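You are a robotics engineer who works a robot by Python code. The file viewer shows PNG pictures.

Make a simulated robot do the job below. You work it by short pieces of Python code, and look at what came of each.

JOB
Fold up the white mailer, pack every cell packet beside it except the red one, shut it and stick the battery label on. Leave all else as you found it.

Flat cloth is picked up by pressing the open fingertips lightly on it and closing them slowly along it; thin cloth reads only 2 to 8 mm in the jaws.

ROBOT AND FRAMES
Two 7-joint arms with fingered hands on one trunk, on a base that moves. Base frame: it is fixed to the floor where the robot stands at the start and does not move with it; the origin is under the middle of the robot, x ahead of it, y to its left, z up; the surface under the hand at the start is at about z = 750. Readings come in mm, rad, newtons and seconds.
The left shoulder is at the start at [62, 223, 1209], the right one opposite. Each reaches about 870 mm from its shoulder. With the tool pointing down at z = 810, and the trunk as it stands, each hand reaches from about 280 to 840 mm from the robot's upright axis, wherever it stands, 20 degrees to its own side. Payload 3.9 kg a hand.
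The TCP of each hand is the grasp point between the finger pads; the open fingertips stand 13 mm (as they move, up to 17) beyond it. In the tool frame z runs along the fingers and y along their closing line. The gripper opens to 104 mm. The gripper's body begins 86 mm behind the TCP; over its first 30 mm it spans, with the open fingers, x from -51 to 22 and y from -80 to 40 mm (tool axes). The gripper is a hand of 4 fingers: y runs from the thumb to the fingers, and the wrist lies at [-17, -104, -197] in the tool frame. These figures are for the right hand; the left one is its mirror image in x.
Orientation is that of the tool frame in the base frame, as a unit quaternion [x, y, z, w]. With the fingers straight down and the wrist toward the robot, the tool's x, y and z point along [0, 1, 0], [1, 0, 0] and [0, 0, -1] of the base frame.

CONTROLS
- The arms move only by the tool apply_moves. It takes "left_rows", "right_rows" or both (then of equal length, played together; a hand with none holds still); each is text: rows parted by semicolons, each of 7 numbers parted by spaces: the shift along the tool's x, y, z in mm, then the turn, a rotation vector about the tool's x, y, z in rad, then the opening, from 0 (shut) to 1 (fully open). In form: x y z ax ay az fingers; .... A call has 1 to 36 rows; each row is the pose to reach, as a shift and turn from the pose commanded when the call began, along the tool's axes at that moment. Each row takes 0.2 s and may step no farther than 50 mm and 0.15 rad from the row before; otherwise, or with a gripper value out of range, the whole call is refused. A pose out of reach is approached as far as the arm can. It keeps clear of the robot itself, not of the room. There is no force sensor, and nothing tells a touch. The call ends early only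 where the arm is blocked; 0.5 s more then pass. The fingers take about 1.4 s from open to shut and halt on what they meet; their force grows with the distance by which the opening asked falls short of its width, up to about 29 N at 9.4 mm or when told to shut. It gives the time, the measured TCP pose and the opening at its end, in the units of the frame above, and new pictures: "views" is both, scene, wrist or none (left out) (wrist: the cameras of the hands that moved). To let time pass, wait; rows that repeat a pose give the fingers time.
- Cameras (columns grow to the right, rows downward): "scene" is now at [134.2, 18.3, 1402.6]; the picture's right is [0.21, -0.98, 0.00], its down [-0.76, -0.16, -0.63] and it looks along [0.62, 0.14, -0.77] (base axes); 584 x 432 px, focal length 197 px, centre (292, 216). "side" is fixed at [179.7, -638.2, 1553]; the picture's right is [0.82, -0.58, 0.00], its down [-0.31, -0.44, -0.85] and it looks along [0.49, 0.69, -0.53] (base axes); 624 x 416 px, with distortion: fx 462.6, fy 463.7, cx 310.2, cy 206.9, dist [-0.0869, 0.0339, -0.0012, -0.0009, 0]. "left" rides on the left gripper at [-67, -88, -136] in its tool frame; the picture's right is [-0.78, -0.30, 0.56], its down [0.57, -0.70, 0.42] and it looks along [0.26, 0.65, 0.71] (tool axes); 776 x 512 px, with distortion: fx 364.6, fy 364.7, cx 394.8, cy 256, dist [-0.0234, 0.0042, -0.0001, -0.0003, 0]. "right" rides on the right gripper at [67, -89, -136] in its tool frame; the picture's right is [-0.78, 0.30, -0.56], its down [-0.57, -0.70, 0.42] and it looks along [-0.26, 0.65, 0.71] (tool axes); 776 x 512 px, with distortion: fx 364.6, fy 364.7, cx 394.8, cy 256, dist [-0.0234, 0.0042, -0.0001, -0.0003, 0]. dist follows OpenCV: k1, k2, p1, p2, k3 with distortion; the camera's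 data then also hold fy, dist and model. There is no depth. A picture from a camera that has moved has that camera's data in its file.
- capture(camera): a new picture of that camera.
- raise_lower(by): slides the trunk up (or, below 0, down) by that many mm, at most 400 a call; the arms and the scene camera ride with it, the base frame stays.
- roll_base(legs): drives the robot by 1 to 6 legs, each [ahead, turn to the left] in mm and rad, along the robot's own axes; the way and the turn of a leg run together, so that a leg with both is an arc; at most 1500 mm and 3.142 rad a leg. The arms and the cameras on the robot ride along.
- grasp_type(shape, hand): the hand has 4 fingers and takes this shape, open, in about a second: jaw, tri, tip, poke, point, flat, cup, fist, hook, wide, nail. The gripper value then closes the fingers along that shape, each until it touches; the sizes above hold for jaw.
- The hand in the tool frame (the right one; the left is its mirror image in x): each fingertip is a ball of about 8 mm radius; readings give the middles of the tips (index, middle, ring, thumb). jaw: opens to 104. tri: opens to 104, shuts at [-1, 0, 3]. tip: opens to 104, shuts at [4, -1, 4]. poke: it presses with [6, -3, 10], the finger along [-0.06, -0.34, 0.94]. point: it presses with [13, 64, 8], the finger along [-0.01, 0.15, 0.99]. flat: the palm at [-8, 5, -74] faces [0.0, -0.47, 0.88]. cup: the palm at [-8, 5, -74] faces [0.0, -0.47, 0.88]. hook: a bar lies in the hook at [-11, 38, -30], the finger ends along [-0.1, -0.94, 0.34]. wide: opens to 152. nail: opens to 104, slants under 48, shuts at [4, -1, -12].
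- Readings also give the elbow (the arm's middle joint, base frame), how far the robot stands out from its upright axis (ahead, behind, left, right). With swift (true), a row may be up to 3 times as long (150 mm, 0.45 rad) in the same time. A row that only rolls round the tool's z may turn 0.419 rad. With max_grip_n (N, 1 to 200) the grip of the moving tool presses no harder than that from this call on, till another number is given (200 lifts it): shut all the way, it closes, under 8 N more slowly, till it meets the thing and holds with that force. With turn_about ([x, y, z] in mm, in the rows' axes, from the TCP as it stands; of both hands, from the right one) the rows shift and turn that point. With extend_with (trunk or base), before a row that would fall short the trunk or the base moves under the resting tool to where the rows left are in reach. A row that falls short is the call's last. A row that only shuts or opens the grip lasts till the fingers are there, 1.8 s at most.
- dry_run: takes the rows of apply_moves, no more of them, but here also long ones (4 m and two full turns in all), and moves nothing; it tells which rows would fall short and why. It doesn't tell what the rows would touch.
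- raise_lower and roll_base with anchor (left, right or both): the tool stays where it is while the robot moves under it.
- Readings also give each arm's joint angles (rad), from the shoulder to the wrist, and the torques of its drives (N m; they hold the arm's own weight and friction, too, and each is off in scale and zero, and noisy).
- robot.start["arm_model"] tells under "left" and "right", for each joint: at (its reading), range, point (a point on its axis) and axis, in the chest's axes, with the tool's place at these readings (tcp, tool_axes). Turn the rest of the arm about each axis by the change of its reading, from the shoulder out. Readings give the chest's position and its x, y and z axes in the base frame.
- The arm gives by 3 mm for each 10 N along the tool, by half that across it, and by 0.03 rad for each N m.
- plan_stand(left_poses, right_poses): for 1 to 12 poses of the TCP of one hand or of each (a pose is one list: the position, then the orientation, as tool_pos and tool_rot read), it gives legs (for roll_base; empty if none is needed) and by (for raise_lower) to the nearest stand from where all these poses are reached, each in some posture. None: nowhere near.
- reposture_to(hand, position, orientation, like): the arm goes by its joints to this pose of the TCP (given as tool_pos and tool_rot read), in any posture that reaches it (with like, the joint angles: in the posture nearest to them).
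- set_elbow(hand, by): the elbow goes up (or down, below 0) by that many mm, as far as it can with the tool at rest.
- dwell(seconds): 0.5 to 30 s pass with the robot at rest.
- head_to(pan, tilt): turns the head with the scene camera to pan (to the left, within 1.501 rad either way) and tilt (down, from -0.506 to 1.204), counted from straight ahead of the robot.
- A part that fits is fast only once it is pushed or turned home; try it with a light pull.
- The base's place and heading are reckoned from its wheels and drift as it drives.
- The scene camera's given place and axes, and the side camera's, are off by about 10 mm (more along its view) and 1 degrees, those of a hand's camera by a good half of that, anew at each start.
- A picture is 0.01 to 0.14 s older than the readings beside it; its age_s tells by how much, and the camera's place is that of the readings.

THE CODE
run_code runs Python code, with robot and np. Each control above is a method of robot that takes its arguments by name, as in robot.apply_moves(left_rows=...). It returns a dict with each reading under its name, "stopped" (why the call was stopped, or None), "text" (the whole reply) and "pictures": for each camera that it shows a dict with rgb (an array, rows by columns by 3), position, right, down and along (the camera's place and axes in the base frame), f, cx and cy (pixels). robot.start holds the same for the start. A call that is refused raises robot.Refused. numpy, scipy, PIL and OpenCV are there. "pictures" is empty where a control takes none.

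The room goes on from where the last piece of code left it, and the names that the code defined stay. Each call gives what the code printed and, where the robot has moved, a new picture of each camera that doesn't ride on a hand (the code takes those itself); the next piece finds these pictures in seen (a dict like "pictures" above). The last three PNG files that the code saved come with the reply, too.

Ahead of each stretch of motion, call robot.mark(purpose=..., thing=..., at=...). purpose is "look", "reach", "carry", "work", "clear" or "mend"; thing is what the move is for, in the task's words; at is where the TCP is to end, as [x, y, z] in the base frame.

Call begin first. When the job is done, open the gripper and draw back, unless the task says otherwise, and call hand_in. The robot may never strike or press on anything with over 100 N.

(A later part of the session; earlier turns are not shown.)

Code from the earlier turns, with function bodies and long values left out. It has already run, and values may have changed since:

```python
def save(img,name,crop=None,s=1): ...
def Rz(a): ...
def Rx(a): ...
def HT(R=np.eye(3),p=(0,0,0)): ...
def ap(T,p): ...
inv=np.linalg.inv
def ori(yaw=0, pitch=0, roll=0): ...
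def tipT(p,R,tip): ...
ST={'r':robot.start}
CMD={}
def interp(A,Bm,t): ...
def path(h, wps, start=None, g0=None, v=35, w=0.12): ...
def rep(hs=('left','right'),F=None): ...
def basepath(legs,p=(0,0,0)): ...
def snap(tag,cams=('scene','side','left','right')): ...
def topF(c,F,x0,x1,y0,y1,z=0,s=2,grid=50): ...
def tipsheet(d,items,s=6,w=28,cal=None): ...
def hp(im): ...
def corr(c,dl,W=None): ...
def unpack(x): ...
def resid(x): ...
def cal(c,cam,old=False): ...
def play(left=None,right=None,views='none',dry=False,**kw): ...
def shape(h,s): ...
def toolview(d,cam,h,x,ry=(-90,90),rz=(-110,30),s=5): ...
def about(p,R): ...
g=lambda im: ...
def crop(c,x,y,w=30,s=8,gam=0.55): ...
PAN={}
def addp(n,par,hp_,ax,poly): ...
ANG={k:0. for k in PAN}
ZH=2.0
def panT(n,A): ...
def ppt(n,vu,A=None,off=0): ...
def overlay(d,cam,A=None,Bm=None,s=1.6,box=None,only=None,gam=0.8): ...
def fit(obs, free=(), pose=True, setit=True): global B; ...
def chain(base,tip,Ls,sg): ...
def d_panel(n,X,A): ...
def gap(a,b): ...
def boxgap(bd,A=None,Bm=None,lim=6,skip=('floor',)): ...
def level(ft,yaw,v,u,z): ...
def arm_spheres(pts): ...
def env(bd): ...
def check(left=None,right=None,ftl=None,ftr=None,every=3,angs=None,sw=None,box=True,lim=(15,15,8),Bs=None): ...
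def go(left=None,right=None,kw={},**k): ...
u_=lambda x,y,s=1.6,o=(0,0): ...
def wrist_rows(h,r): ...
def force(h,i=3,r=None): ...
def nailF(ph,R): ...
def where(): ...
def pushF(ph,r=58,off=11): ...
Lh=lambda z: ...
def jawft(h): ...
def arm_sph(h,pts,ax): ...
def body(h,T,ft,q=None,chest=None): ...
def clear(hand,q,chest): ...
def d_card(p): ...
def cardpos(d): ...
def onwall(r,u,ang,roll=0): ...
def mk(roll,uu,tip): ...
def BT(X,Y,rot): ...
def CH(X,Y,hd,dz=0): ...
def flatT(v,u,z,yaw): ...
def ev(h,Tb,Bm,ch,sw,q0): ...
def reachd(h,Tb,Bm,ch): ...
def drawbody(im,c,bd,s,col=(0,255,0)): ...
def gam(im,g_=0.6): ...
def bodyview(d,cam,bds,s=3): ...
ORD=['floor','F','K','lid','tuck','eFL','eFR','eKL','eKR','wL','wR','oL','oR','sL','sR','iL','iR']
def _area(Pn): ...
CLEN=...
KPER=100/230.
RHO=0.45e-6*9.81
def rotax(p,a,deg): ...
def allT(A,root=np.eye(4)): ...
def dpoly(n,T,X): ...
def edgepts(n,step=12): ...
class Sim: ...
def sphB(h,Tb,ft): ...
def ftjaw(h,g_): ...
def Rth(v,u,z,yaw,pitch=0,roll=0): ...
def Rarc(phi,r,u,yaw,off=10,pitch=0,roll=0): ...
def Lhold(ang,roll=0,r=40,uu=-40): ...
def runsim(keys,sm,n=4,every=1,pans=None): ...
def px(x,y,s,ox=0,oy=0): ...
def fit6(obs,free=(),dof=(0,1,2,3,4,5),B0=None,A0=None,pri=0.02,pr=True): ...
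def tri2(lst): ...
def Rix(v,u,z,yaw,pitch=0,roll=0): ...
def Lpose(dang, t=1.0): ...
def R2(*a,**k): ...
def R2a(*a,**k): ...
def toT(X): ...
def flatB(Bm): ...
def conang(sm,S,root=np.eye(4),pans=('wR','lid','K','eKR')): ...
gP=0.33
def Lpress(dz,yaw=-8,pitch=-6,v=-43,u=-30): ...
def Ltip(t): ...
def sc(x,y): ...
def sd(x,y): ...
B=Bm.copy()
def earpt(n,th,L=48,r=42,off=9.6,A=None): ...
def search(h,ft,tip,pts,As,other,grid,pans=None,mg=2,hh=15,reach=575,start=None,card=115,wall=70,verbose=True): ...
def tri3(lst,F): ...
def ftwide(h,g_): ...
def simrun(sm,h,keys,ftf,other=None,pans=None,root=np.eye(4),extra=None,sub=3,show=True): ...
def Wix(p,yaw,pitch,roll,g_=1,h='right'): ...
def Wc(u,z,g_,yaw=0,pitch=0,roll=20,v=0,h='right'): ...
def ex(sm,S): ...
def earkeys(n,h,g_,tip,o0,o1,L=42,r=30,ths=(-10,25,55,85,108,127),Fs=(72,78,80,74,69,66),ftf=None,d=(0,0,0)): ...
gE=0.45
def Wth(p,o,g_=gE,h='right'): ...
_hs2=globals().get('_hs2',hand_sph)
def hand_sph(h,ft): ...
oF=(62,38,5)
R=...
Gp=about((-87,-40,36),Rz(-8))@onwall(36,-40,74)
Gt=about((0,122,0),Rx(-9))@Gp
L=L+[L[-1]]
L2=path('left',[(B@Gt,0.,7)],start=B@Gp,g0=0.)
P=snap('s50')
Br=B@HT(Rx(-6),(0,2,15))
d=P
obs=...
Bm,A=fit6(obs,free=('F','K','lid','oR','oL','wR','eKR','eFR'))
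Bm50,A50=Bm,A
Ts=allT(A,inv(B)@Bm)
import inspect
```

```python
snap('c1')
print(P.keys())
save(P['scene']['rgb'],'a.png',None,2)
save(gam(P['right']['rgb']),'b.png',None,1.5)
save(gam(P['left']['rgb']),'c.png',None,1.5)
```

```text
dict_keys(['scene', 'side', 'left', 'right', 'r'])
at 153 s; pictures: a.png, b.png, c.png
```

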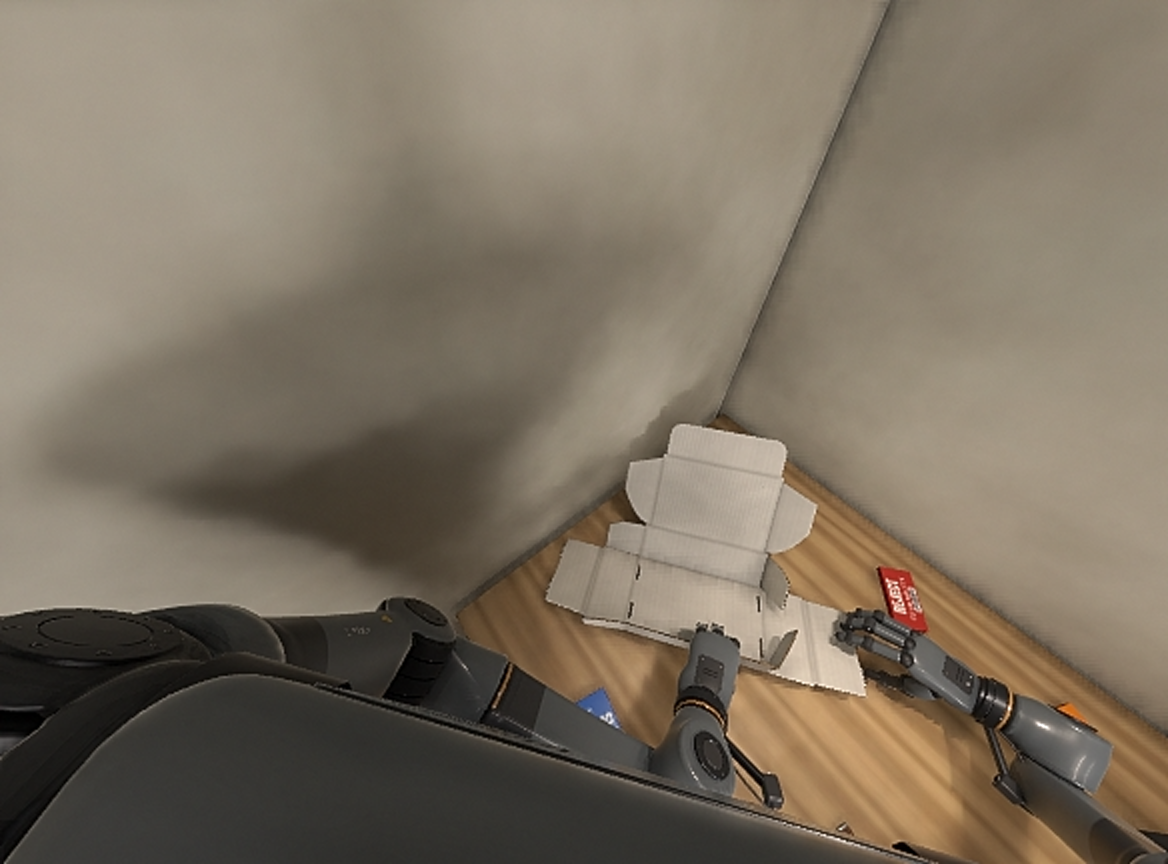

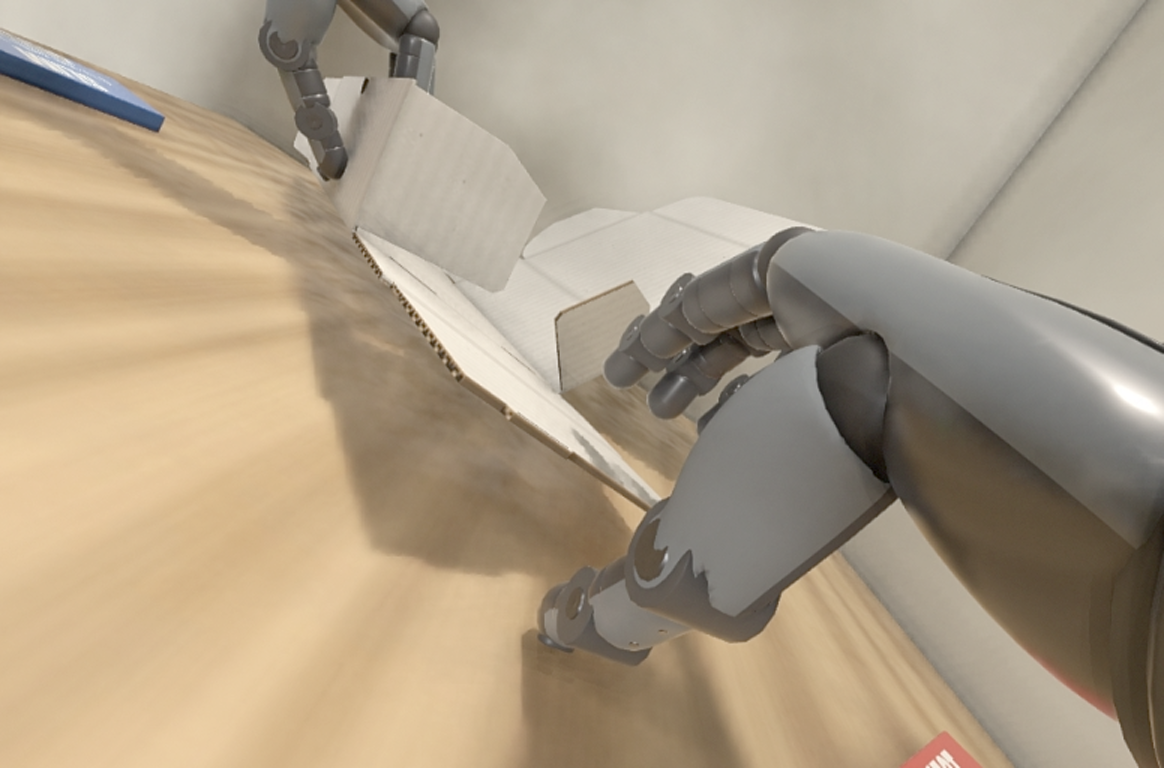

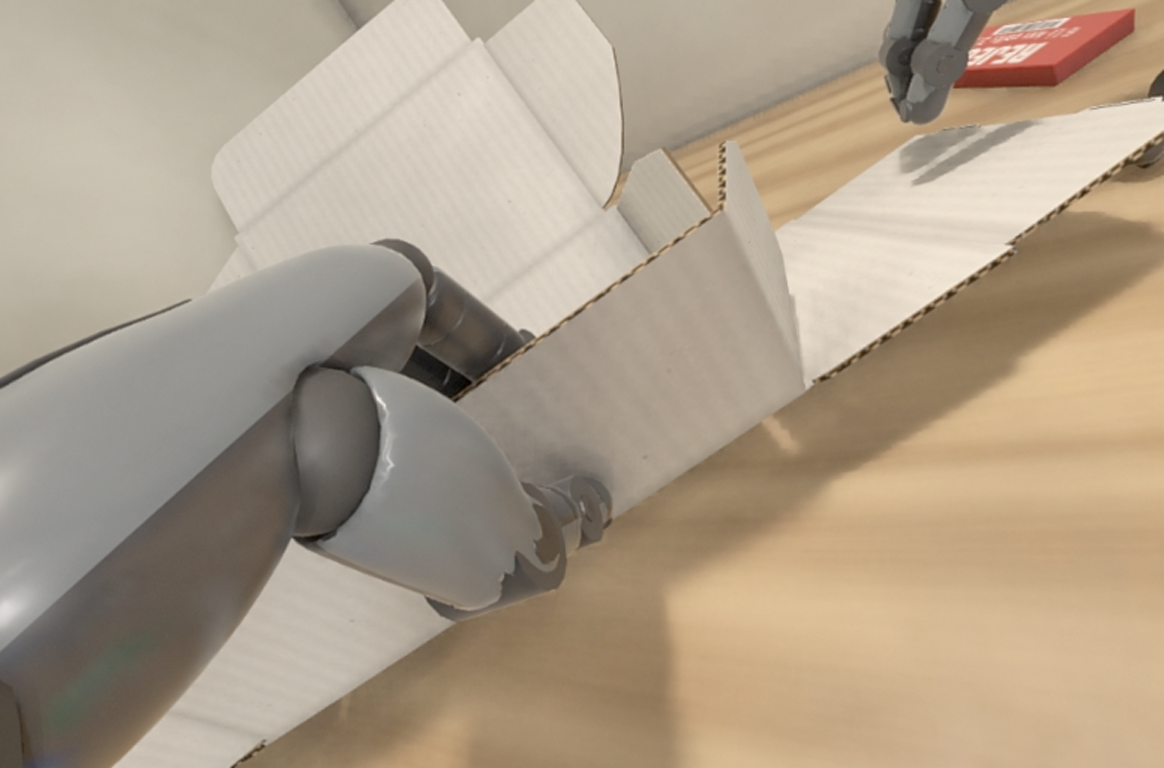

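```python
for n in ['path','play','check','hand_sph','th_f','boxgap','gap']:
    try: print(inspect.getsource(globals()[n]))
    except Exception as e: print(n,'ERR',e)
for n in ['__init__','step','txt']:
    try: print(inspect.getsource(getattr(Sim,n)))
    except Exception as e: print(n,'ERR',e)
print([k for k in vars(Sim)])
print(ORD); 
for n in ORD: print(n,PAN[n][:3],PAN[n][3].round(1).tolist())
print(gE,gP,oF,ap(inv(B),(B@Gp)[:3,3]),Gp.round(3))
save(P['side']['rgb'],'a.png',None,2)
```

```text
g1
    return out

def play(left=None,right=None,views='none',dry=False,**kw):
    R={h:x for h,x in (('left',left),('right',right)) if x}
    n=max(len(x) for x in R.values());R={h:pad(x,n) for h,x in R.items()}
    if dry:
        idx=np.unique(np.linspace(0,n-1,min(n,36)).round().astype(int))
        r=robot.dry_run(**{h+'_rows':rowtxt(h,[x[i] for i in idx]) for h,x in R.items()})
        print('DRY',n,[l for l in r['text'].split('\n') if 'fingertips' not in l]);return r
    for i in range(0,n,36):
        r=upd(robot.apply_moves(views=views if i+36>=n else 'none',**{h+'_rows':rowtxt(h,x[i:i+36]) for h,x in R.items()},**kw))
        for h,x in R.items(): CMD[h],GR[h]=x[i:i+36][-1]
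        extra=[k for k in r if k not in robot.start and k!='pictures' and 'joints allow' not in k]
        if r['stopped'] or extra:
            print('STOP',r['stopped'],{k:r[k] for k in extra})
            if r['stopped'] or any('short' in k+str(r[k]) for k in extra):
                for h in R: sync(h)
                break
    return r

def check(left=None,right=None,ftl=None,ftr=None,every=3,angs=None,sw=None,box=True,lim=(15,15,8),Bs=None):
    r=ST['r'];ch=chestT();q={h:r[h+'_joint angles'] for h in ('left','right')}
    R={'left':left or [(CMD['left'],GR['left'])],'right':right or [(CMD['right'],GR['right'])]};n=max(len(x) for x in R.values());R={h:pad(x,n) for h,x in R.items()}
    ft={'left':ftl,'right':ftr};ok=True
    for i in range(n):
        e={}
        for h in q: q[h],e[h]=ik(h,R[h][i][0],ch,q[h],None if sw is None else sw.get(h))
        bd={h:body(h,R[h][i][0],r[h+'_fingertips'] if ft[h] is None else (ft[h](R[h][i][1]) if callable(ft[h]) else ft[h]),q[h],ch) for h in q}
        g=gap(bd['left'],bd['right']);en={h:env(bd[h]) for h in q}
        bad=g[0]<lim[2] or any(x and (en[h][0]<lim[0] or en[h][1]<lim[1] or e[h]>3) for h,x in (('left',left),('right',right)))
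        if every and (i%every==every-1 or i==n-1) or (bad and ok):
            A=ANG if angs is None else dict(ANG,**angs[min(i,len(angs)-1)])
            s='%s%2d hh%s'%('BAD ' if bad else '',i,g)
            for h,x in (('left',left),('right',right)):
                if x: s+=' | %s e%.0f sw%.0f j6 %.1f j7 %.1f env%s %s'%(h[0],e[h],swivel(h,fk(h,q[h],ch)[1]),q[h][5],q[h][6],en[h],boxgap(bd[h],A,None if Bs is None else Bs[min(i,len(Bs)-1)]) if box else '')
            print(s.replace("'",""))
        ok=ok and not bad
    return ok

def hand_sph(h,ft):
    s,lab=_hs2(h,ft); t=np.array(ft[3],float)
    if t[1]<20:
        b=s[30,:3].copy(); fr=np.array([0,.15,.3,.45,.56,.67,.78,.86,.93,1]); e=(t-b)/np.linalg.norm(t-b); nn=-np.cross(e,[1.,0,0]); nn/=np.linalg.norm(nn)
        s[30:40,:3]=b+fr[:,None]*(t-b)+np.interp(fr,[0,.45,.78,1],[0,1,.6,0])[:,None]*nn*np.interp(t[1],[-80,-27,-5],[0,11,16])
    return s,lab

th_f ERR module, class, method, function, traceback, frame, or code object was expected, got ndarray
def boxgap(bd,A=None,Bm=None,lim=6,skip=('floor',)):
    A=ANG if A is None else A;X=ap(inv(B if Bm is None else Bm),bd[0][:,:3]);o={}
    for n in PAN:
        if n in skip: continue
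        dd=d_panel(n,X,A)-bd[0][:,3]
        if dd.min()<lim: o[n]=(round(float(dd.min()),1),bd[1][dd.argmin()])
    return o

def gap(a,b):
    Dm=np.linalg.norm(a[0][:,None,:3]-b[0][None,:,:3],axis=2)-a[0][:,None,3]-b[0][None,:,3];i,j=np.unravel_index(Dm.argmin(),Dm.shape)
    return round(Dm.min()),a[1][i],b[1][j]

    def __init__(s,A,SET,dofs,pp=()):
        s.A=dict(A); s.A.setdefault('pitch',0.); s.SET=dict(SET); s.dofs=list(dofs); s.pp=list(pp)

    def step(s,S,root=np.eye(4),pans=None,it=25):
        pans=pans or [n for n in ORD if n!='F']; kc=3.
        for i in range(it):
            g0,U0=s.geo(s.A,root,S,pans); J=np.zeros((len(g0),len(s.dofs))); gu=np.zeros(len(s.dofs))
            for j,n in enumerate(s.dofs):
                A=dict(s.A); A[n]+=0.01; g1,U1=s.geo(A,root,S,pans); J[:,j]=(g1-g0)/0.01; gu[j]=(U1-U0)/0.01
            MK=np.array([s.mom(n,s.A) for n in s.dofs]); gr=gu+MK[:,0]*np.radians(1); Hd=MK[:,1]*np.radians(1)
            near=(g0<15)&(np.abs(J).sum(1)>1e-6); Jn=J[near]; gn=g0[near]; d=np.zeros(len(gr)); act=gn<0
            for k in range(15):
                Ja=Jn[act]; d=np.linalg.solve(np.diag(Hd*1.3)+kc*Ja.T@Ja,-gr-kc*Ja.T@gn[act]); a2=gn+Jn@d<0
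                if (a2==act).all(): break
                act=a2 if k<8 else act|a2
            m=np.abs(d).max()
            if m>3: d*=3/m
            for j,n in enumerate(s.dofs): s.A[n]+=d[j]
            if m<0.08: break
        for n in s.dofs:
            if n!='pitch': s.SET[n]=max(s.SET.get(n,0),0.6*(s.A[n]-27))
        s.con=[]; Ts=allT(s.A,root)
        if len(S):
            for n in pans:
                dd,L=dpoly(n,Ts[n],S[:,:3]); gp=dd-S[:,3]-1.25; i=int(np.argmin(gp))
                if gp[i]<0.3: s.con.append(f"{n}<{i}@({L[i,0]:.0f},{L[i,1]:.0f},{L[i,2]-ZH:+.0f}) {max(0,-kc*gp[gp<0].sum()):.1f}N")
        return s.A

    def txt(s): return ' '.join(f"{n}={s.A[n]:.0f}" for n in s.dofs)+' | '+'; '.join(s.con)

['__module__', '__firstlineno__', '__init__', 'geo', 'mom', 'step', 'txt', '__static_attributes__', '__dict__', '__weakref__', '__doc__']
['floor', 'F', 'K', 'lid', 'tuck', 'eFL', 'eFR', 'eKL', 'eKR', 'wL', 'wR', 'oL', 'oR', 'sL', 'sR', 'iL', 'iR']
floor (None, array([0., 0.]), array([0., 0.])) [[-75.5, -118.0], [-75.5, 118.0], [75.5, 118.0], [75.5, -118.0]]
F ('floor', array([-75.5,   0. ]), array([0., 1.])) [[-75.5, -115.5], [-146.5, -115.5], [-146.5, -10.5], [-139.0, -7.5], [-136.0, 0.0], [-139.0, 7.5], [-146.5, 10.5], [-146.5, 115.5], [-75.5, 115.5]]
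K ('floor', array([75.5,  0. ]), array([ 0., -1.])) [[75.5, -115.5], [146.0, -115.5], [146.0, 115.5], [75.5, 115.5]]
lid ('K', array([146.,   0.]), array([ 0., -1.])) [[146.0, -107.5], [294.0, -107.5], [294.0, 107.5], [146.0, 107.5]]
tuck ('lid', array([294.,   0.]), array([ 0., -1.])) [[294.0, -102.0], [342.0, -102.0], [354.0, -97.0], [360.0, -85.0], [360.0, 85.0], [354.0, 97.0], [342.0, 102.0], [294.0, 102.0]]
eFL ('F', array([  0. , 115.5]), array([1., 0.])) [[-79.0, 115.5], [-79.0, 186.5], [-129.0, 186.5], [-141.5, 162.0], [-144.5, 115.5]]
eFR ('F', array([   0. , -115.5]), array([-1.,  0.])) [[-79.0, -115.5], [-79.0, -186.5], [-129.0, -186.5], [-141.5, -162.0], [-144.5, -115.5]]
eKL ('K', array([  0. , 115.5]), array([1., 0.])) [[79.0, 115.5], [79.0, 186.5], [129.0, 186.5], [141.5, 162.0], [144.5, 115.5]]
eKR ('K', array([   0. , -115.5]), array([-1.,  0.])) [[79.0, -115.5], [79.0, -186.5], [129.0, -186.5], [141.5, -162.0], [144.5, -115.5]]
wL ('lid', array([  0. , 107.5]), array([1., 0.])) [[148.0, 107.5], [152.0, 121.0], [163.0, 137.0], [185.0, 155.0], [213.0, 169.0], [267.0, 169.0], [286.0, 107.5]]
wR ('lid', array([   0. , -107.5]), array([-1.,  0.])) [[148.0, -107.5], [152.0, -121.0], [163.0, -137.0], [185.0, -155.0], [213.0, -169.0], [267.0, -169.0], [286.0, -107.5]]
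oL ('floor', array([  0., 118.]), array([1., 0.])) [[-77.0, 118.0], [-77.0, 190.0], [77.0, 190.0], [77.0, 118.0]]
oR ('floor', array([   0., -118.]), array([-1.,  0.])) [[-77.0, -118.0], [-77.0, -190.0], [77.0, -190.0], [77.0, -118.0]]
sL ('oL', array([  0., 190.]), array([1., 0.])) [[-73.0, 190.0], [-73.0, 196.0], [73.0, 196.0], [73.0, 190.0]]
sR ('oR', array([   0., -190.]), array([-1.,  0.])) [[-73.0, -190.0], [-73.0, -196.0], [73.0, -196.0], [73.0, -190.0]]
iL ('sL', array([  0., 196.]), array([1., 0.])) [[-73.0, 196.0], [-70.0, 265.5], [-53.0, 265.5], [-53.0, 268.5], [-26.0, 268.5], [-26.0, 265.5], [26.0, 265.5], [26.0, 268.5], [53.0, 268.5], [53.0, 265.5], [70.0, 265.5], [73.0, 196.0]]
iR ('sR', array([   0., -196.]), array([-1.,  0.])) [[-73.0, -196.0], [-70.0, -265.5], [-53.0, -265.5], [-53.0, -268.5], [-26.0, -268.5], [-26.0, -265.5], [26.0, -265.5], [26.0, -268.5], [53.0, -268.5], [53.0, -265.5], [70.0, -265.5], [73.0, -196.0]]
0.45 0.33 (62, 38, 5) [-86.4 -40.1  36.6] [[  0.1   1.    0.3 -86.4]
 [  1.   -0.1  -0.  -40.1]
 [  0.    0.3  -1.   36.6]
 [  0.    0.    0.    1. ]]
at 153 s; pictures: a.png
```

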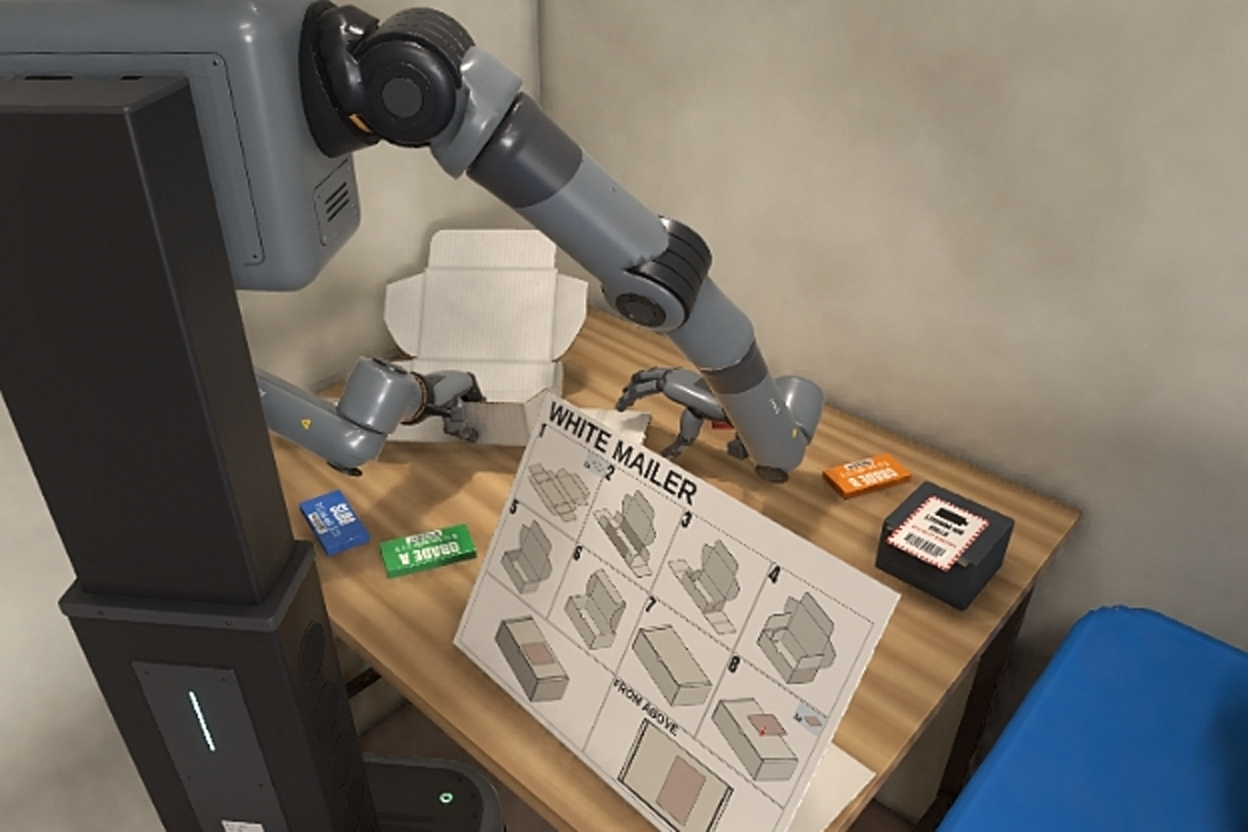

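```python
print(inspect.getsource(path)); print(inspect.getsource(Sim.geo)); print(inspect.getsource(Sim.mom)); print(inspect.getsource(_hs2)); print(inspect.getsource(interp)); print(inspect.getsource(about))
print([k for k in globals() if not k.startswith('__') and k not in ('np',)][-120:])
print(ap(inv(B),CMD['left'][:3,3]),(inv(B)@CMD['left']).round(3))
```

```text
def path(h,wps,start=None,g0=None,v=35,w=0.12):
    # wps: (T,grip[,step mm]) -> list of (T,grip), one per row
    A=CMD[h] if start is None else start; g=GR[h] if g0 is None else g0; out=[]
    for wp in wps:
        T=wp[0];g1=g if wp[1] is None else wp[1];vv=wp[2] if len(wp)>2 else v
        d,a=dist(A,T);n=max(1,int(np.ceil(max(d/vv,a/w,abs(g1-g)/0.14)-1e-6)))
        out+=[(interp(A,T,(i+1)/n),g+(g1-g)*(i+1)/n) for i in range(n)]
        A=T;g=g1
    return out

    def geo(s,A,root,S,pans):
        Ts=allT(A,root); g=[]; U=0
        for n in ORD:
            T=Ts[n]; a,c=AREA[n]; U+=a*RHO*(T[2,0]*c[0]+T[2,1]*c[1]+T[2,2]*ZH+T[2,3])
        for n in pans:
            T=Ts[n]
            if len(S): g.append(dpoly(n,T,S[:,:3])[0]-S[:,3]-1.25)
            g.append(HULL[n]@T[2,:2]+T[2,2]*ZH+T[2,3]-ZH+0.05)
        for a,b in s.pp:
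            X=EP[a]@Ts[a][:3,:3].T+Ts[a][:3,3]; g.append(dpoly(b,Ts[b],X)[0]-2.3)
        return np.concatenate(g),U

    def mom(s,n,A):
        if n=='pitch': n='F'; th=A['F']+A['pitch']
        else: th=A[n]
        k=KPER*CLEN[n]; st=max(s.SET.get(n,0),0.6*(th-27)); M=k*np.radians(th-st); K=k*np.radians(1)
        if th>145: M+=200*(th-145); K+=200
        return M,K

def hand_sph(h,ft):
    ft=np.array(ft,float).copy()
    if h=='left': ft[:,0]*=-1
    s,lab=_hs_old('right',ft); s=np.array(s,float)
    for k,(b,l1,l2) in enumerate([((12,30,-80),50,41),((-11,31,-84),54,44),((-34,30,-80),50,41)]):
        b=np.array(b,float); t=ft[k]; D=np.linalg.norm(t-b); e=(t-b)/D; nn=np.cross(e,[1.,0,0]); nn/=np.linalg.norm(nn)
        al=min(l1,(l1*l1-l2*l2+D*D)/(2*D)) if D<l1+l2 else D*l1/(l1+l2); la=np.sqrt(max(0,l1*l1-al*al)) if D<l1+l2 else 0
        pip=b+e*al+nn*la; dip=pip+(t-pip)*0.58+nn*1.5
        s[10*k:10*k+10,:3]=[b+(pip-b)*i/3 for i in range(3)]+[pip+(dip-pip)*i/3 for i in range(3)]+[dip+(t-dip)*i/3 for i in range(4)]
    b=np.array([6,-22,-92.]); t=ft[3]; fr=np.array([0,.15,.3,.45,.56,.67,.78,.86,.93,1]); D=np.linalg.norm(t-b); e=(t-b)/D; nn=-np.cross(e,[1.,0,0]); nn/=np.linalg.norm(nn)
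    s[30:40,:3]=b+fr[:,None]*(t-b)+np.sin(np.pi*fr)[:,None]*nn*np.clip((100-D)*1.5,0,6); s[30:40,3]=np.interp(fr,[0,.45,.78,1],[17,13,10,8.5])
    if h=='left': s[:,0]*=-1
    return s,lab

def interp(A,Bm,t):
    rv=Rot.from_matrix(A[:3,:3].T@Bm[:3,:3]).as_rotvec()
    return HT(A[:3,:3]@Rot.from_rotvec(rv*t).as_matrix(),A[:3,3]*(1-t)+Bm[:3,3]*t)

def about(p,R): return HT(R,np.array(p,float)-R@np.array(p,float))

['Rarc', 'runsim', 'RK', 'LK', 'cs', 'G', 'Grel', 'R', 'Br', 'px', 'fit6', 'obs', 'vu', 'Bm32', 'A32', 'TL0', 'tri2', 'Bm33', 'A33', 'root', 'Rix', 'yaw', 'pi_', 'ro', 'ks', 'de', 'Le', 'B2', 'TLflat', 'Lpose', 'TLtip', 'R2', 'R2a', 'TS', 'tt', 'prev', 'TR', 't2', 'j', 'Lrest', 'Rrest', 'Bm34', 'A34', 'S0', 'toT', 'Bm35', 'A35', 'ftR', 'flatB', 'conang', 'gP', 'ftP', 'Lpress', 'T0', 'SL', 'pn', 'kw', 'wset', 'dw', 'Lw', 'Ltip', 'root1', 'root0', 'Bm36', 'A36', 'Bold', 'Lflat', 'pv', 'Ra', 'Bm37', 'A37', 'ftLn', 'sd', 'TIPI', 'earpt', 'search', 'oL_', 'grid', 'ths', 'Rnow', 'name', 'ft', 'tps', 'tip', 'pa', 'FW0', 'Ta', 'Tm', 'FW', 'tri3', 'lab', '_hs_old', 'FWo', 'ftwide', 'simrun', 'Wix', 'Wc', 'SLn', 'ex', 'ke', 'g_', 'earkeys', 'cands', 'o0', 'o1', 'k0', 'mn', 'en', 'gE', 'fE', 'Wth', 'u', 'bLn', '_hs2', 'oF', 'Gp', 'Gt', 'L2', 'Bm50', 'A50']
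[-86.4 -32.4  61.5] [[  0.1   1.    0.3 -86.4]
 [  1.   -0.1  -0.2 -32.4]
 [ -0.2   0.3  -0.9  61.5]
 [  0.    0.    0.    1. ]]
at 153 s; pictures: none, as the robot has not moved
```

```python
A0=dict(ANG); A0.update(F=A50.get('F',66)); print({k:round(float(v),1) for k,v in A50.items()})
root=inv(B)@Bm50
Ts=allT(dict(ANG,F=A50['F']),root)
for p in [(-37,-296,14.5),(-45,-270,13),(-50,-255,12),(-50,-243,12),(-45,-240,12),(-50,-235,12),(-40,-243,12),(-30,-243,12)]:
    for o in [oF,(65,45,5),(62,50,5)]:
        T=Wth(p,o,0.5); S=sphB('right',T,ftwide('right',0.5))
        g={n:(round(float((dpoly(n,Ts[n],S[:,:3])[0]-S[:,3]-1.25).min()),1),int((dpoly(n,Ts[n],S[:,:3])[0]-S[:,3]).argmin())) for n in ['iR','oR','eFR','eKR','wR']}
        print(p,o,'low %.1f'%(S[:,2]-S[:,3]).min(),g,'wrist',S[-1,:3].round())
```

```text
{'floor': 0.0, 'F': 72.6, 'K': 98.1, 'lid': -46.0, 'tuck': 2.6, 'eFL': -9.5, 'eKL': -3.0, 'wL': 6.3, 'oL': 1.5, 'sL': 0.0, 'iL': 0.0, 'eFR': 63.0, 'eKR': 50.7, 'wR': 5.3, 'oR': 0.0, 'sR': 0.0, 'iR': 0.0}
(-37, -296, 14.5) (62, 38, 5) low 6.0 {'iR': (25.1, 9), 'oR': (46.9, 9), 'eFR': (77.8, 9), 'eKR': (81.8, 9), 'wR': (134.5, 29)} wrist [ -92. -459.  137.]
(-37, -296, 14.5) (65, 45, 5) low 6.0 {'iR': (31.9, 9), 'oR': (55.9, 9), 'eFR': (83.1, 9), 'eKR': (90.2, 9), 'wR': (137.7, 29)} wrist [ -91. -474.  115.]
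(-37, -296, 14.5) (62, 50, 5) low 6.0 {'iR': (32.9, 39), 'oR': (64.5, 9), 'eFR': (90.2, 9), 'eKR': (97.2, 9), 'wR': (143.2, 29)} wrist [-106. -477.   99.]
(-45, -270, 13) (62, 38, 5) low 4.5 {'iR': (11.2, 35), 'oR': (28.0, 9), 'eFR': (51.0, 9), 'eKR': (60.9, 9), 'wR': (121.1, 29)} wrist [-100. -433.  135.]
(-45, -270, 13) (65, 45, 5) low 4.5 {'iR': (14.5, 36), 'oR': (37.0, 9), 'eFR': (56.7, 9), 'eKR': (69.9, 19), 'wR': (125.0, 29)} wrist [ -99. -448.  114.]
(-45, -270, 13) (62, 50, 5) low 4.5 {'iR': (16.3, 36), 'oR': (45.2, 9), 'eFR': (63.7, 9), 'eKR': (76.6, 9), 'wR': (129.9, 29)} wrist [-114. -451.   97.]
(-50, -255, 12) (62, 38, 5) low 3.5 {'iR': (-1.4, 35), 'oR': (21.9, 9), 'eFR': (35.7, 9), 'eKR': (49.8, 19), 'wR': (114.7, 29)} wrist [-105. -418.  134.]
(-50, -255, 12) (65, 45, 5) low 3.5 {'iR': (2.8, 35), 'oR': (29.7, 9), 'eFR': (41.8, 9), 'eKR': (57.4, 19), 'wR': (119.1, 29)} wrist [-104. -433.  113.]
(-50, -255, 12) (62, 50, 5) low 3.5 {'iR': (5.4, 35), 'oR': (36.8, 9), 'eFR': (48.7, 9), 'eKR': (65.6, 19), 'wR': (123.9, 29)} wrist [-119. -436.   96.]
(-50, -243, 12) (62, 38, 5) low 3.5 {'iR': (-11.3, 34), 'oR': (22.2, 9), 'eFR': (23.7, 9), 'eKR': (38.8, 19), 'wR': (107.4, 29)} wrist [-105. -406.  134.]
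(-50, -243, 12) (65, 45, 5) low 3.5 {'iR': (-7.6, 34), 'oR': (28.9, 9), 'eFR': (29.9, 9), 'eKR': (46.9, 19), 'wR': (111.8, 29)} wrist [-104. -421.  113.]
(-50, -243, 12) (62, 50, 5) low 3.5 {'iR': (-4.5, 34), 'oR': (34.4, 9), 'eFR': (36.7, 9), 'eKR': (55.0, 19), 'wR': (116.4, 29)} wrist [-119. -424.   96.]
(-45, -240, 12) (62, 38, 5) low 3.5 {'iR': (-10.5, 34), 'oR': (23.3, 9), 'eFR': (21.2, 9), 'eKR': (34.1, 19), 'wR': (101.8, 29)} wrist [-100. -403.  134.]
(-45, -240, 12) (65, 45, 5) low 3.5 {'iR': (-10.9, 34), 'oR': (30.1, 9), 'eFR': (26.7, 9), 'eKR': (42.2, 19), 'wR': (106.1, 29)} wrist [ -99. -418.  113.]
(-45, -240, 12) (62, 50, 5) low 3.5 {'iR': (-7.7, 34), 'oR': (35.3, 9), 'eFR': (33.7, 9), 'eKR': (50.5, 19), 'wR': (110.7, 29)} wrist [-114. -421.   96.]
(-50, -235, 12) (62, 38, 5) low 3.5 {'iR': (-11.3, 34), 'oR': (22.5, 9), 'eFR': (15.7, 9), 'eKR': (31.7, 19), 'wR': (103.0, 29)} wrist [-105. -398.  134.]
(-50, -235, 12) (65, 45, 5) low 3.5 {'iR': (-11.8, 34), 'oR': (29.3, 9), 'eFR': (22.0, 9), 'eKR': (40.2, 19), 'wR': (107.3, 29)} wrist [-104. -413.  113.]
(-50, -235, 12) (62, 50, 5) low 3.5 {'iR': (-8.6, 34), 'oR': (34.4, 9), 'eFR': (28.7, 9), 'eKR': (48.2, 19), 'wR': (111.7, 29)} wrist [-119. -416.   96.]
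(-40, -243, 12) (62, 38, 5) low 3.5 {'iR': (-9.5, 34), 'oR': (24.2, 9), 'eFR': (25.4, 9), 'eKR': (35.6, 19), 'wR': (99.8, 29)} wrist [ -95. -406.  134.]
(-40, -243, 12) (65, 45, 5) low 3.5 {'iR': (-8.2, 34), 'oR': (30.9, 9), 'eFR': (30.1, 9), 'eKR': (43.1, 19), 'wR': (104.0, 29)} wrist [ -94. -421.  113.]
(-40, -243, 12) (62, 50, 5) low 3.5 {'iR': (-5.8, 34), 'oR': (36.3, 9), 'eFR': (37.1, 9), 'eKR': (51.6, 19), 'wR': (108.8, 29)} wrist [-109. -424.   96.]
(-30, -243, 12) (62, 38, 5) low 3.5 {'iR': (-9.0, 35), 'oR': (26.2, 9), 'eFR': (29.7, 9), 'eKR': (30.2, 9), 'wR': (92.6, 29)} wrist [ -85. -406.  134.]
(-30, -243, 12) (65, 45, 5) low 3.5 {'iR': (-8.0, 34), 'oR': (32.9, 9), 'eFR': (32.7, 9), 'eKR': (40.0, 9), 'wR': (96.6, 29)} wrist [ -84. -421.  113.]
(-30, -243, 12) (62, 50, 5) low 3.5 {'iR': (-6.6, 34), 'oR': (38.3, 9), 'eFR': (39.6, 9), 'eKR': (47.0, 9), 'wR': (101.4, 29)} wrist [ -99. -424.   96.]
at 153 s; pictures: none, as the robot has not moved
```

```python
print(KPER,CLEN,RHO)
fw=lambda g_: ftwide('right',g_)
keys=[((-50,-258,12.5),(64,46,5),0.5),((-48,-248,20),(65,53,8),0.5),((-46,-240,28),(66,58,10),0.5)]
for p,o,g_ in keys:
    T=Wth(p,o,g_); S=sphB('right',T,fw(g_))
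    g={n:(round(float((dpoly(n,Ts[n],S[:,:3])[0]-S[:,3]-1.25).min()),1),int((dpoly(n,Ts[n],S[:,:3])[0]-S[:,3]).argmin())) for n in ['iR','oR','eFR','eKR','wR']}
    e=S[33,:3]-S[39,:3]
    print(p,o,'low %.1f'%(S[:,2]-S[:,3]).min(),g,'wrist',S[-1,:3].round(),'slope %.0f'%np.degrees(np.arctan2(e[2],np.hypot(*e[:2]))),'ix',S[9,:3].round())
Rr=path('right',[(B@Wth(p,o,g_),g_,14) for p,o,g_ in keys])
print(len(Rr)); check(None,Rr,ftr=fw,box=False,every=1)
```

```text
0.43478260869565216 {'F': 231, 'K': 231, 'lid': 215, 'tuck': 204, 'wL': 138, 'wR': 138, 'oL': 154, 'oR': 154, 'sL': 146, 'sR': 146, 'iL': 146, 'iR': 146, 'eFL': 66, 'eFR': 66, 'eKL': 66, 'eKR': 66} 4.4145e-06
(-50, -258, 12.5) (64, 46, 5) low 4.0 {'iR': (5.4, 35), 'oR': (32.5, 9), 'eFR': (46.3, 9), 'eKR': (62.0, 19), 'wR': (121.8, 29)} wrist [-109. -436.  110.] slope 51 ix [ -26. -199.   79.]
(-48, -248, 20) (65, 53, 8) low 11.5 {'iR': (-3.0, 35), 'oR': (46.7, 9), 'eFR': (46.1, 9), 'eKR': (64.5, 19), 'wR': (117.4, 29)} wrist [-106. -438.   93.] slope 44 ix [ -25. -198.   94.]
(-46, -240, 28) (66, 58, 10) low 19.5 {'iR': (-10.2, 35), 'oR': (46.6, 39), 'eFR': (45.7, 9), 'eKR': (66.9, 19), 'wR': (113.4, 29)} wrist [-104. -436.   83.] slope 39 ix [ -23. -197.  106.]
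6
 0 hh(168, i1, iT) | r e0 sw101 j6 1.5 j7 0.6 env(75, 184, 2.9) 
 1 hh(157, i1, iT) | r e0 sw101 j6 1.6 j7 0.6 env(70, 192, 3.4) 
 2 hh(147, i1, iT) | r e0 sw101 j6 1.6 j7 0.6 env(65, 200, 4.0) 
 3 hh(146, i1, iT) | r e0 sw91 j6 1.7 j7 0.6 env(55, 199, 7.7) 
 4 hh(145, i1, iT) | r e0 sw49 j6 1.9 j7 0.6 env(43, 197, 11.5) 
BAD  5 hh(145, i1, iT) | r e8 sw43 j6 2.0 j7 0.5 env(55, 197, 19.5)
at 153 s; pictures: none, as the robot has not moved
```

```python
o1=(63,43,5)
Tt1=Wth((-43,-251,13),o1,0.5)
fl=lambda g_: ftjaw('left',g_)
# left: set down, open, shift, press
Pm=Lpress(22,-8,-12,-47,-10); Pn=Lpress(10,-10,-6,-38,20); Pp=Lpress(-9,-10,-6,-43,22)
for T,g_ in [(Gp,0.0),(Gp,0.45),(Pm,0.5),(Pn,0.45),(Pp,gP)]:
    S=sphB('left',T,fl(g_)); out=[]
    for Fa in (62,68,74,80):
        Tq=allT(dict(ANG,F=Fa)); d_=dpoly('F',Tq['F'],S[:,:3])[0]-S[:,3]-1.25; out.append((Fa,round(float(d_[:30].min()),1),round(float(d_[30:].min()),1)))
    print(T[:3,3].round(),g_,'low %.1f'%(S[:,2]-S[:,3]).min(),out,S[[9,19,29,39],:3].round().tolist())
```

```text
[-86. -40.  37.] 0.0 low 22.7 [(62, 3.4, -7.0), (68, 0.2, -3.4), (74, -3.2, 0.1), (80, -6.6, 3.5)] [[-79.0, -48.0, 35.0], [-76.0, -30.0, 35.0], [-75.0, -11.0, 39.0], [-94.0, -39.0, 31.0]]
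[-86. -40.  37.] 0.45 low 17.3 [(62, 25.5, 10.0), (68, 22.6, 16.9), (74, 19.2, 22.8), (80, 15.6, 26.2)] [[-57.0, -54.0, 42.0], [-54.0, -34.0, 41.0], [-52.0, -12.0, 45.0], [-116.0, -36.0, 26.0]]
[-72. -17.  42.] 0.5 low 22.9 [(62, 34.9, -8.7), (68, 33.5, -8.7), (74, 31.7, -2.1), (80, 29.4, 3.7)] [[-42.0, -31.0, 33.0], [-38.0, -11.0, 31.0], [-35.0, 10.0, 34.0], [-106.0, -12.0, 48.0]]
[-64.  14.  28.] 0.45 low 12.0 [(62, 35.0, -10.1), (68, 34.9, -9.5), (74, 34.3, -11.7), (80, 33.3, -5.7)] [[-36.0, -1.0, 22.0], [-32.0, 19.0, 20.0], [-28.0, 40.0, 23.0], [-96.0, 19.0, 29.0]]
[-69.  16.   9.] 0.33 low -6.3 [(62, 19.6, -10.6), (68, 19.6, -12.8), (74, 19.6, -9.5), (80, 19.6, -9.4)] [[-47.0, 3.0, 3.0], [-43.0, 22.0, 2.0], [-39.0, 42.0, 5.0], [-95.0, 20.0, 9.0]]
at 153 s; pictures: none, as the robot has not moved
```

```python
def press(h,p,o,g_,dz=0,ftf=None,tip=1):
    f=(ftf or ftjaw)(h,g_); T=tipT((p[0],p[1],10.7),ori(*o),f[tip]); T[2,3]+=dz; return T
for g_ in (0.5,0.65,0.8,1.0):
  for v_ in (-45,-55,-62):
    for pt in (-8,-4):
        T=press('left',(v_,22),(-6,pt,-3),g_); S=sphB('left',T,fl(g_)); out=[]
        for Fa in (62,68,74):
            Tq=allT(dict(ANG,F=Fa)); d_=dpoly('F',Tq['F'],S[:,:3])[0]-S[:,3]-1.25; out.append((Fa,round(float(d_[:30].min()),1),round(float(d_[30:].min()),1)))
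        print(g_,v_,pt,out,S[[9,19,29,39],:3].round().tolist())
```

```text
0.5 -45 -8 [(62, 20.5, -11.9), (68, 20.5, -4.9), (74, 20.5, 0.2)] [[-48.0, 2.0, 12.0], [-45.0, 22.0, 11.0], [-42.0, 44.0, 14.0], [-113.0, 19.0, 23.0]]
0.5 -45 -4 [(62, 20.5, -7.1), (68, 20.5, -3.1), (74, 20.4, 2.9)] [[-48.0, 2.0, 12.0], [-45.0, 22.0, 11.0], [-42.0, 44.0, 14.0], [-114.0, 19.0, 18.0]]
0.5 -55 -8 [(62, 11.4, -2.1), (68, 11.3, 3.9), (74, 10.8, 9.1)] [[-58.0, 2.0, 12.0], [-55.0, 22.0, 11.0], [-52.0, 44.0, 14.0], [-123.0, 19.0, 23.0]]
0.5 -55 -4 [(62, 11.4, 1.1), (68, 11.2, 6.7), (74, 10.8, 10.5)] [[-58.0, 2.0, 12.0], [-55.0, 22.0, 11.0], [-52.0, 44.0, 14.0], [-124.0, 19.0, 18.0]]
0.5 -62 -8 [(62, 5.3, 4.9), (68, 4.8, 10.4), (74, 4.1, 14.3)] [[-65.0, 2.0, 12.0], [-62.0, 22.0, 11.0], [-59.0, 44.0, 14.0], [-130.0, 19.0, 23.0]]
0.5 -62 -4 [(62, 5.2, 7.7), (68, 4.7, 11.8), (74, 4.1, 16.6)] [[-65.0, 2.0, 12.0], [-62.0, 22.0, 11.0], [-59.0, 44.0, 14.0], [-131.0, 19.0, 18.0]]
0.65 -45 -8 [(62, 20.4, -1.4), (68, 20.4, 4.2), (74, 20.3, 9.6)] [[-48.0, 1.0, 13.0], [-45.0, 22.0, 11.0], [-42.0, 44.0, 13.0], [-128.0, 20.0, 25.0]]
0.65 -45 -4 [(62, 20.4, 1.2), (68, 20.4, 6.4), (74, 20.3, 10.1)] [[-48.0, 1.0, 13.0], [-45.0, 22.0, 11.0], [-42.0, 44.0, 14.0], [-129.0, 20.0, 19.0]]
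0.65 -55 -8 [(62, 11.4, 8.5), (68, 11.1, 13.2), (74, 10.7, 16.7)] [[-58.0, 1.0, 13.0], [-55.0, 22.0, 11.0], [-52.0, 44.0, 13.0], [-138.0, 20.0, 25.0]]
0.65 -55 -4 [(62, 11.3, 10.4), (68, 11.1, 13.9), (74, 10.6, 18.7)] [[-58.0, 1.0, 13.0], [-55.0, 22.0, 11.0], [-52.0, 44.0, 14.0], [-139.0, 20.0, 19.0]]
0.65 -62 -8 [(62, 5.2, 14.7), (68, 4.7, 18.2), (74, 4.0, 22.4)] [[-65.0, 1.0, 13.0], [-62.0, 22.0, 11.0], [-59.0, 44.0, 13.0], [-145.0, 20.0, 25.0]]
0.65 -62 -4 [(62, 5.1, 16.1), (68, 4.6, 19.8), (74, 3.9, 19.9)] [[-65.0, 1.0, 13.0], [-62.0, 22.0, 11.0], [-59.0, 44.0, 14.0], [-146.0, 20.0, 19.0]]
0.8 -45 -8 [(62, 20.3, 9.1), (68, 20.3, 13.2), (74, 20.2, 16.6)] [[-48.0, 0.0, 13.0], [-45.0, 22.0, 11.0], [-42.0, 45.0, 13.0], [-144.0, 22.0, 28.0]]
0.8 -45 -4 [(62, 20.2, 10.2), (68, 20.2, 13.5), (74, 20.1, 18.1)] [[-48.0, 0.0, 13.0], [-45.0, 22.0, 11.0], [-42.0, 45.0, 13.0], [-145.0, 22.0, 21.0]]
0.8 -55 -8 [(62, 11.3, 17.5), (68, 11.0, 20.5), (74, 10.6, 24.4)] [[-58.0, 0.0, 13.0], [-55.0, 22.0, 11.0], [-52.0, 45.0, 13.0], [-154.0, 22.0, 28.0]]
0.8 -55 -4 [(62, 11.2, 18.1), (68, 11.0, 21.8), (74, 10.5, 19.9)] [[-58.0, 0.0, 13.0], [-55.0, 22.0, 11.0], [-52.0, 45.0, 13.0], [-155.0, 22.0, 21.0]]
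0.8 -62 -8 [(62, 5.1, 22.8), (68, 4.5, 26.0), (74, 3.8, 20.6)] [[-65.0, 0.0, 13.0], [-62.0, 22.0, 11.0], [-59.0, 45.0, 13.0], [-161.0, 22.0, 28.0]]
0.8 -62 -4 [(62, 5.0, 23.7), (68, 4.5, 22.1), (74, 3.8, 16.7)] [[-65.0, 0.0, 13.0], [-62.0, 22.0, 11.0], [-59.0, 45.0, 13.0], [-162.0, 22.0, 21.0]]
1.0 -45 -8 [(62, 20.2, 20.6), (68, 20.2, 22.9), (74, 20.0, 25.5)] [[-48.0, -1.0, 13.0], [-45.0, 22.0, 11.0], [-42.0, 46.0, 13.0], [-164.0, 24.0, 31.0]]
1.0 -45 -4 [(62, 20.1, 20.1), (68, 20.1, 23.9), (74, 19.9, 20.4)] [[-48.0, -1.0, 13.0], [-45.0, 22.0, 11.0], [-42.0, 46.0, 13.0], [-165.0, 24.0, 23.0]]
1.0 -55 -8 [(62, 11.2, 27.5), (68, 10.9, 25.9), (74, 10.4, 20.4)] [[-58.0, -1.0, 13.0], [-55.0, 22.0, 11.0], [-52.0, 46.0, 13.0], [-174.0, 24.0, 31.0]]
1.0 -55 -4 [(62, 11.1, 27.1), (68, 10.8, 21.2), (74, 10.3, 15.9)] [[-58.0, -1.0, 13.0], [-55.0, 22.0, 11.0], [-52.0, 46.0, 13.0], [-175.0, 24.0, 23.0]]
1.0 -62 -8 [(62, 5.0, 28.5), (68, 4.4, 22.6), (74, 3.7, 17.4)] [[-65.0, -1.0, 13.0], [-62.0, 22.0, 11.0], [-59.0, 46.0, 13.0], [-181.0, 24.0, 31.0]]
1.0 -62 -4 [(62, 4.9, 23.9), (68, 4.3, 18.2), (74, 3.6, 13.8)] [[-65.0, -1.0, 13.0], [-62.0, 22.0, 11.0], [-59.0, 46.0, 13.0], [-182.0, 24.0, 23.0]]
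at 153 s; pictures: none, as the robot has not moved
```

```python
gQ=0.62
Pm=press('left',(-54,-8),(-4,6,-2),0.58,dz=24); Pn=press('left',(-54,22),(-6,-5,-3),gQ,dz=10); Pp=press('left',(-54,24),(-6,-6,-3),gQ,dz=-9)
Lr=[(CMD['left'],0.0)]*2+path('left',[(B@Gp,0.0,7)])
Lr2=path('left',[(B@Gp,0.3),(B@Pm,0.58,18),(B@Pn,gQ,16),(B@Pp,gQ,7)],start=B@Gp,g0=0.0)
Rr=path('right',[(B@Wth((-43,-262,12.5),(62.5,41,5),0.5),0.5,14),(B@Tt1,0.5,6)])
print(len(Lr),len(Lr2),len(Rr))
for T,g_ in Lr2:
    S=sphB('left',inv(B)@T,fl(g_)); out=[]
    for Fa in (62,68,74):
        Tq=allT(dict(ANG,F=Fa)); d_=dpoly('F',Tq['F'],S[:,:3])[0]-S[:,3]-1.25; out.append((Fa,round(float(d_[:30].min()),1),round(float(d_[30:].min()),1)))
    print(round(g_,2),out,S[[19,39],:3].round().tolist())
check(Lr+Lr2,Rr,ftl=fl,ftr=fw,box=False,every=2)
```

```text
6 11 5
0.1 [(62, 8.3, -2.1), (68, 5.1, 1.6), (74, 1.8, 5.2)] [[-71.0, -31.0, 36.0], [-99.0, -38.0, 30.0]]
0.2 [(62, 13.3, 2.8), (68, 10.1, 6.6), (74, 6.8, 10.2)] [[-66.0, -32.0, 38.0], [-104.0, -38.0, 29.0]]
0.3 [(62, 18.2, 6.4), (68, 15.1, 11.6), (74, 11.8, 15.3)] [[-61.0, -33.0, 39.0], [-109.0, -37.0, 28.0]]
0.44 [(62, 21.2, 10.2), (68, 18.5, 17.3), (74, 15.4, 24.4)] [[-58.0, -20.0, 38.0], [-120.0, -25.0, 28.0]]
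0.58 [(62, 23.8, 14.4), (68, 21.5, 20.6), (74, 18.8, 27.4)] [[-54.0, -8.0, 35.0], [-131.0, -14.0, 29.0]]
0.59 [(62, 21.7, 13.0), (68, 19.7, 19.0), (74, 17.5, 25.8)] [[-54.0, 2.0, 30.0], [-133.0, -3.0, 30.0]]
0.61 [(62, 19.4, 11.4), (68, 17.9, 17.2), (74, 16.0, 23.9)] [[-54.0, 12.0, 25.0], [-134.0, 9.0, 30.0]]
0.62 [(62, 16.9, 9.6), (68, 15.8, 15.3), (74, 14.4, 21.5)] [[-54.0, 22.0, 21.0], [-135.0, 20.0, 31.0]]
0.62 [(62, 13.9, 7.9), (68, 13.4, 13.3), (74, 12.7, 17.5)] [[-54.0, 23.0, 14.0], [-135.0, 21.0, 25.0]]
0.62 [(62, 11.1, 5.7), (68, 11.1, 9.5), (74, 10.9, 13.9)] [[-54.0, 23.0, 8.0], [-135.0, 21.0, 19.0]]
0.62 [(62, 9.6, 2.5), (68, 9.6, 5.6), (74, 9.6, 11.1)] [[-54.0, 24.0, 2.0], [-135.0, 22.0, 13.0]]
 1 hh(161, i1, iT) | l e0 sw27 j6 -1.3 j7 2.0 env(106, 60, 47.5)  | r e0 sw105 j6 1.5 j7 0.6 env(80, 190, 3.5) 
 3 hh(139, i1, iT) | l e0 sw27 j6 -1.3 j7 2.0 env(100, 77, 35.1)  | r e0 sw106 j6 1.5 j7 0.6 env(77, 200, 4.2) 
 5 hh(127, i1, iT) | l e0 sw26 j6 -1.4 j7 1.9 env(97, 95, 22.7)  | r e0 sw105 j6 1.5 j7 0.6 env(75, 202, 4.5) 
 7 hh(123, i1, iT) | l e0 sw26 j6 -1.4 j7 1.9 env(97, 95, 20.3)  | r e0 sw105 j6 1.5 j7 0.6 env(75, 202, 4.5) 
 9 hh(132, i1, iT) | l e0 sw24 j6 -1.4 j7 1.9 env(106, 85, 19.3)  | r e0 sw105 j6 1.5 j7 0.6 env(75, 202, 4.5) 
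11 hh(154, i1, iT) | l e0 sw24 j6 -1.3 j7 1.8 env(130, 64, 21.1)  | r e0 sw105 j6 1.5 j7 0.6 env(75, 202, 4.5) 
13 hh(173, i1, iT) | l e0 sw25 j6 -1.3 j7 1.7 env(156, 42, 12.7)  | r e0 sw105 j6 1.5 j7 0.6 env(75, 202, 4.5) 
15 hh(176, i0, iT) | l e0 sw26 j6 -1.3 j7 1.7 env(160, 44, 0.0)  | r e0 sw105 j6 1.5 j7 0.6 env(75, 202, 4.5) 
16 hh(177, i0, iT) | l e0 sw26 j6 -1.3 j7 1.7 env(161, 45, -6.3)  | r e0 sw105 j6 1.5 j7 0.6 env(75, 202, 4.5)
at 153 s; pictures: none, as the robot has not moved
```

```python
robot.mark(purpose='work',thing='right side flap of the mailer',at=Rr[-1][0][:3,3].round().tolist())
Lr=[(CMD['left'],0.0)]*4+path('left',[(B@Gp,0.0,7)])
go(Lr,Rr,ftl=fl,ftr=fw,box=False,every=0)
snap('c2')
save(overlay(P,'scene',dict(ANG,F=72,oR=10),B,s=5,box=(250,190,500,380)),'a.png')
save(gam(P['right']['rgb']),'b.png',None,1.5)
save(gam(P['left']['rgb']),'c.png',None,1.5)
```

```text
DRY 8 ['every row is in reach']
left jaw w 5.8 tcp [-85.8 -36.8  35.1] err [ 0.5  3.3 -1.5] 0.004 sw 26 clr 132 93 q [0.339, -0.037, -1.784, 1.213, -0.609, -1.361, 1.908]
   tips [[-76.8, -45.9, 35.1], [-75.4, -27.4, 35.3], [-73.9, -8.2, 36.3], [-88.6, -38.4, 35.1]]
right wide w 77.1 tcp [ -25.6 -225.5   50.6] err [1.1 0.2 2. ] 0.006 sw 105 clr 76 479 q [0.017, 0.929, -0.955, 0.74, -0.016, 1.464, 0.595]
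   tips [[-17.2, -189.2, 78.5], [2.1, -199.1, 77.1], [21.1, -212.1, 77.9], [-43.8, -252.8, 16.4]]
at 155 s; pictures: scene, side, a.png, b.png, c.png
```

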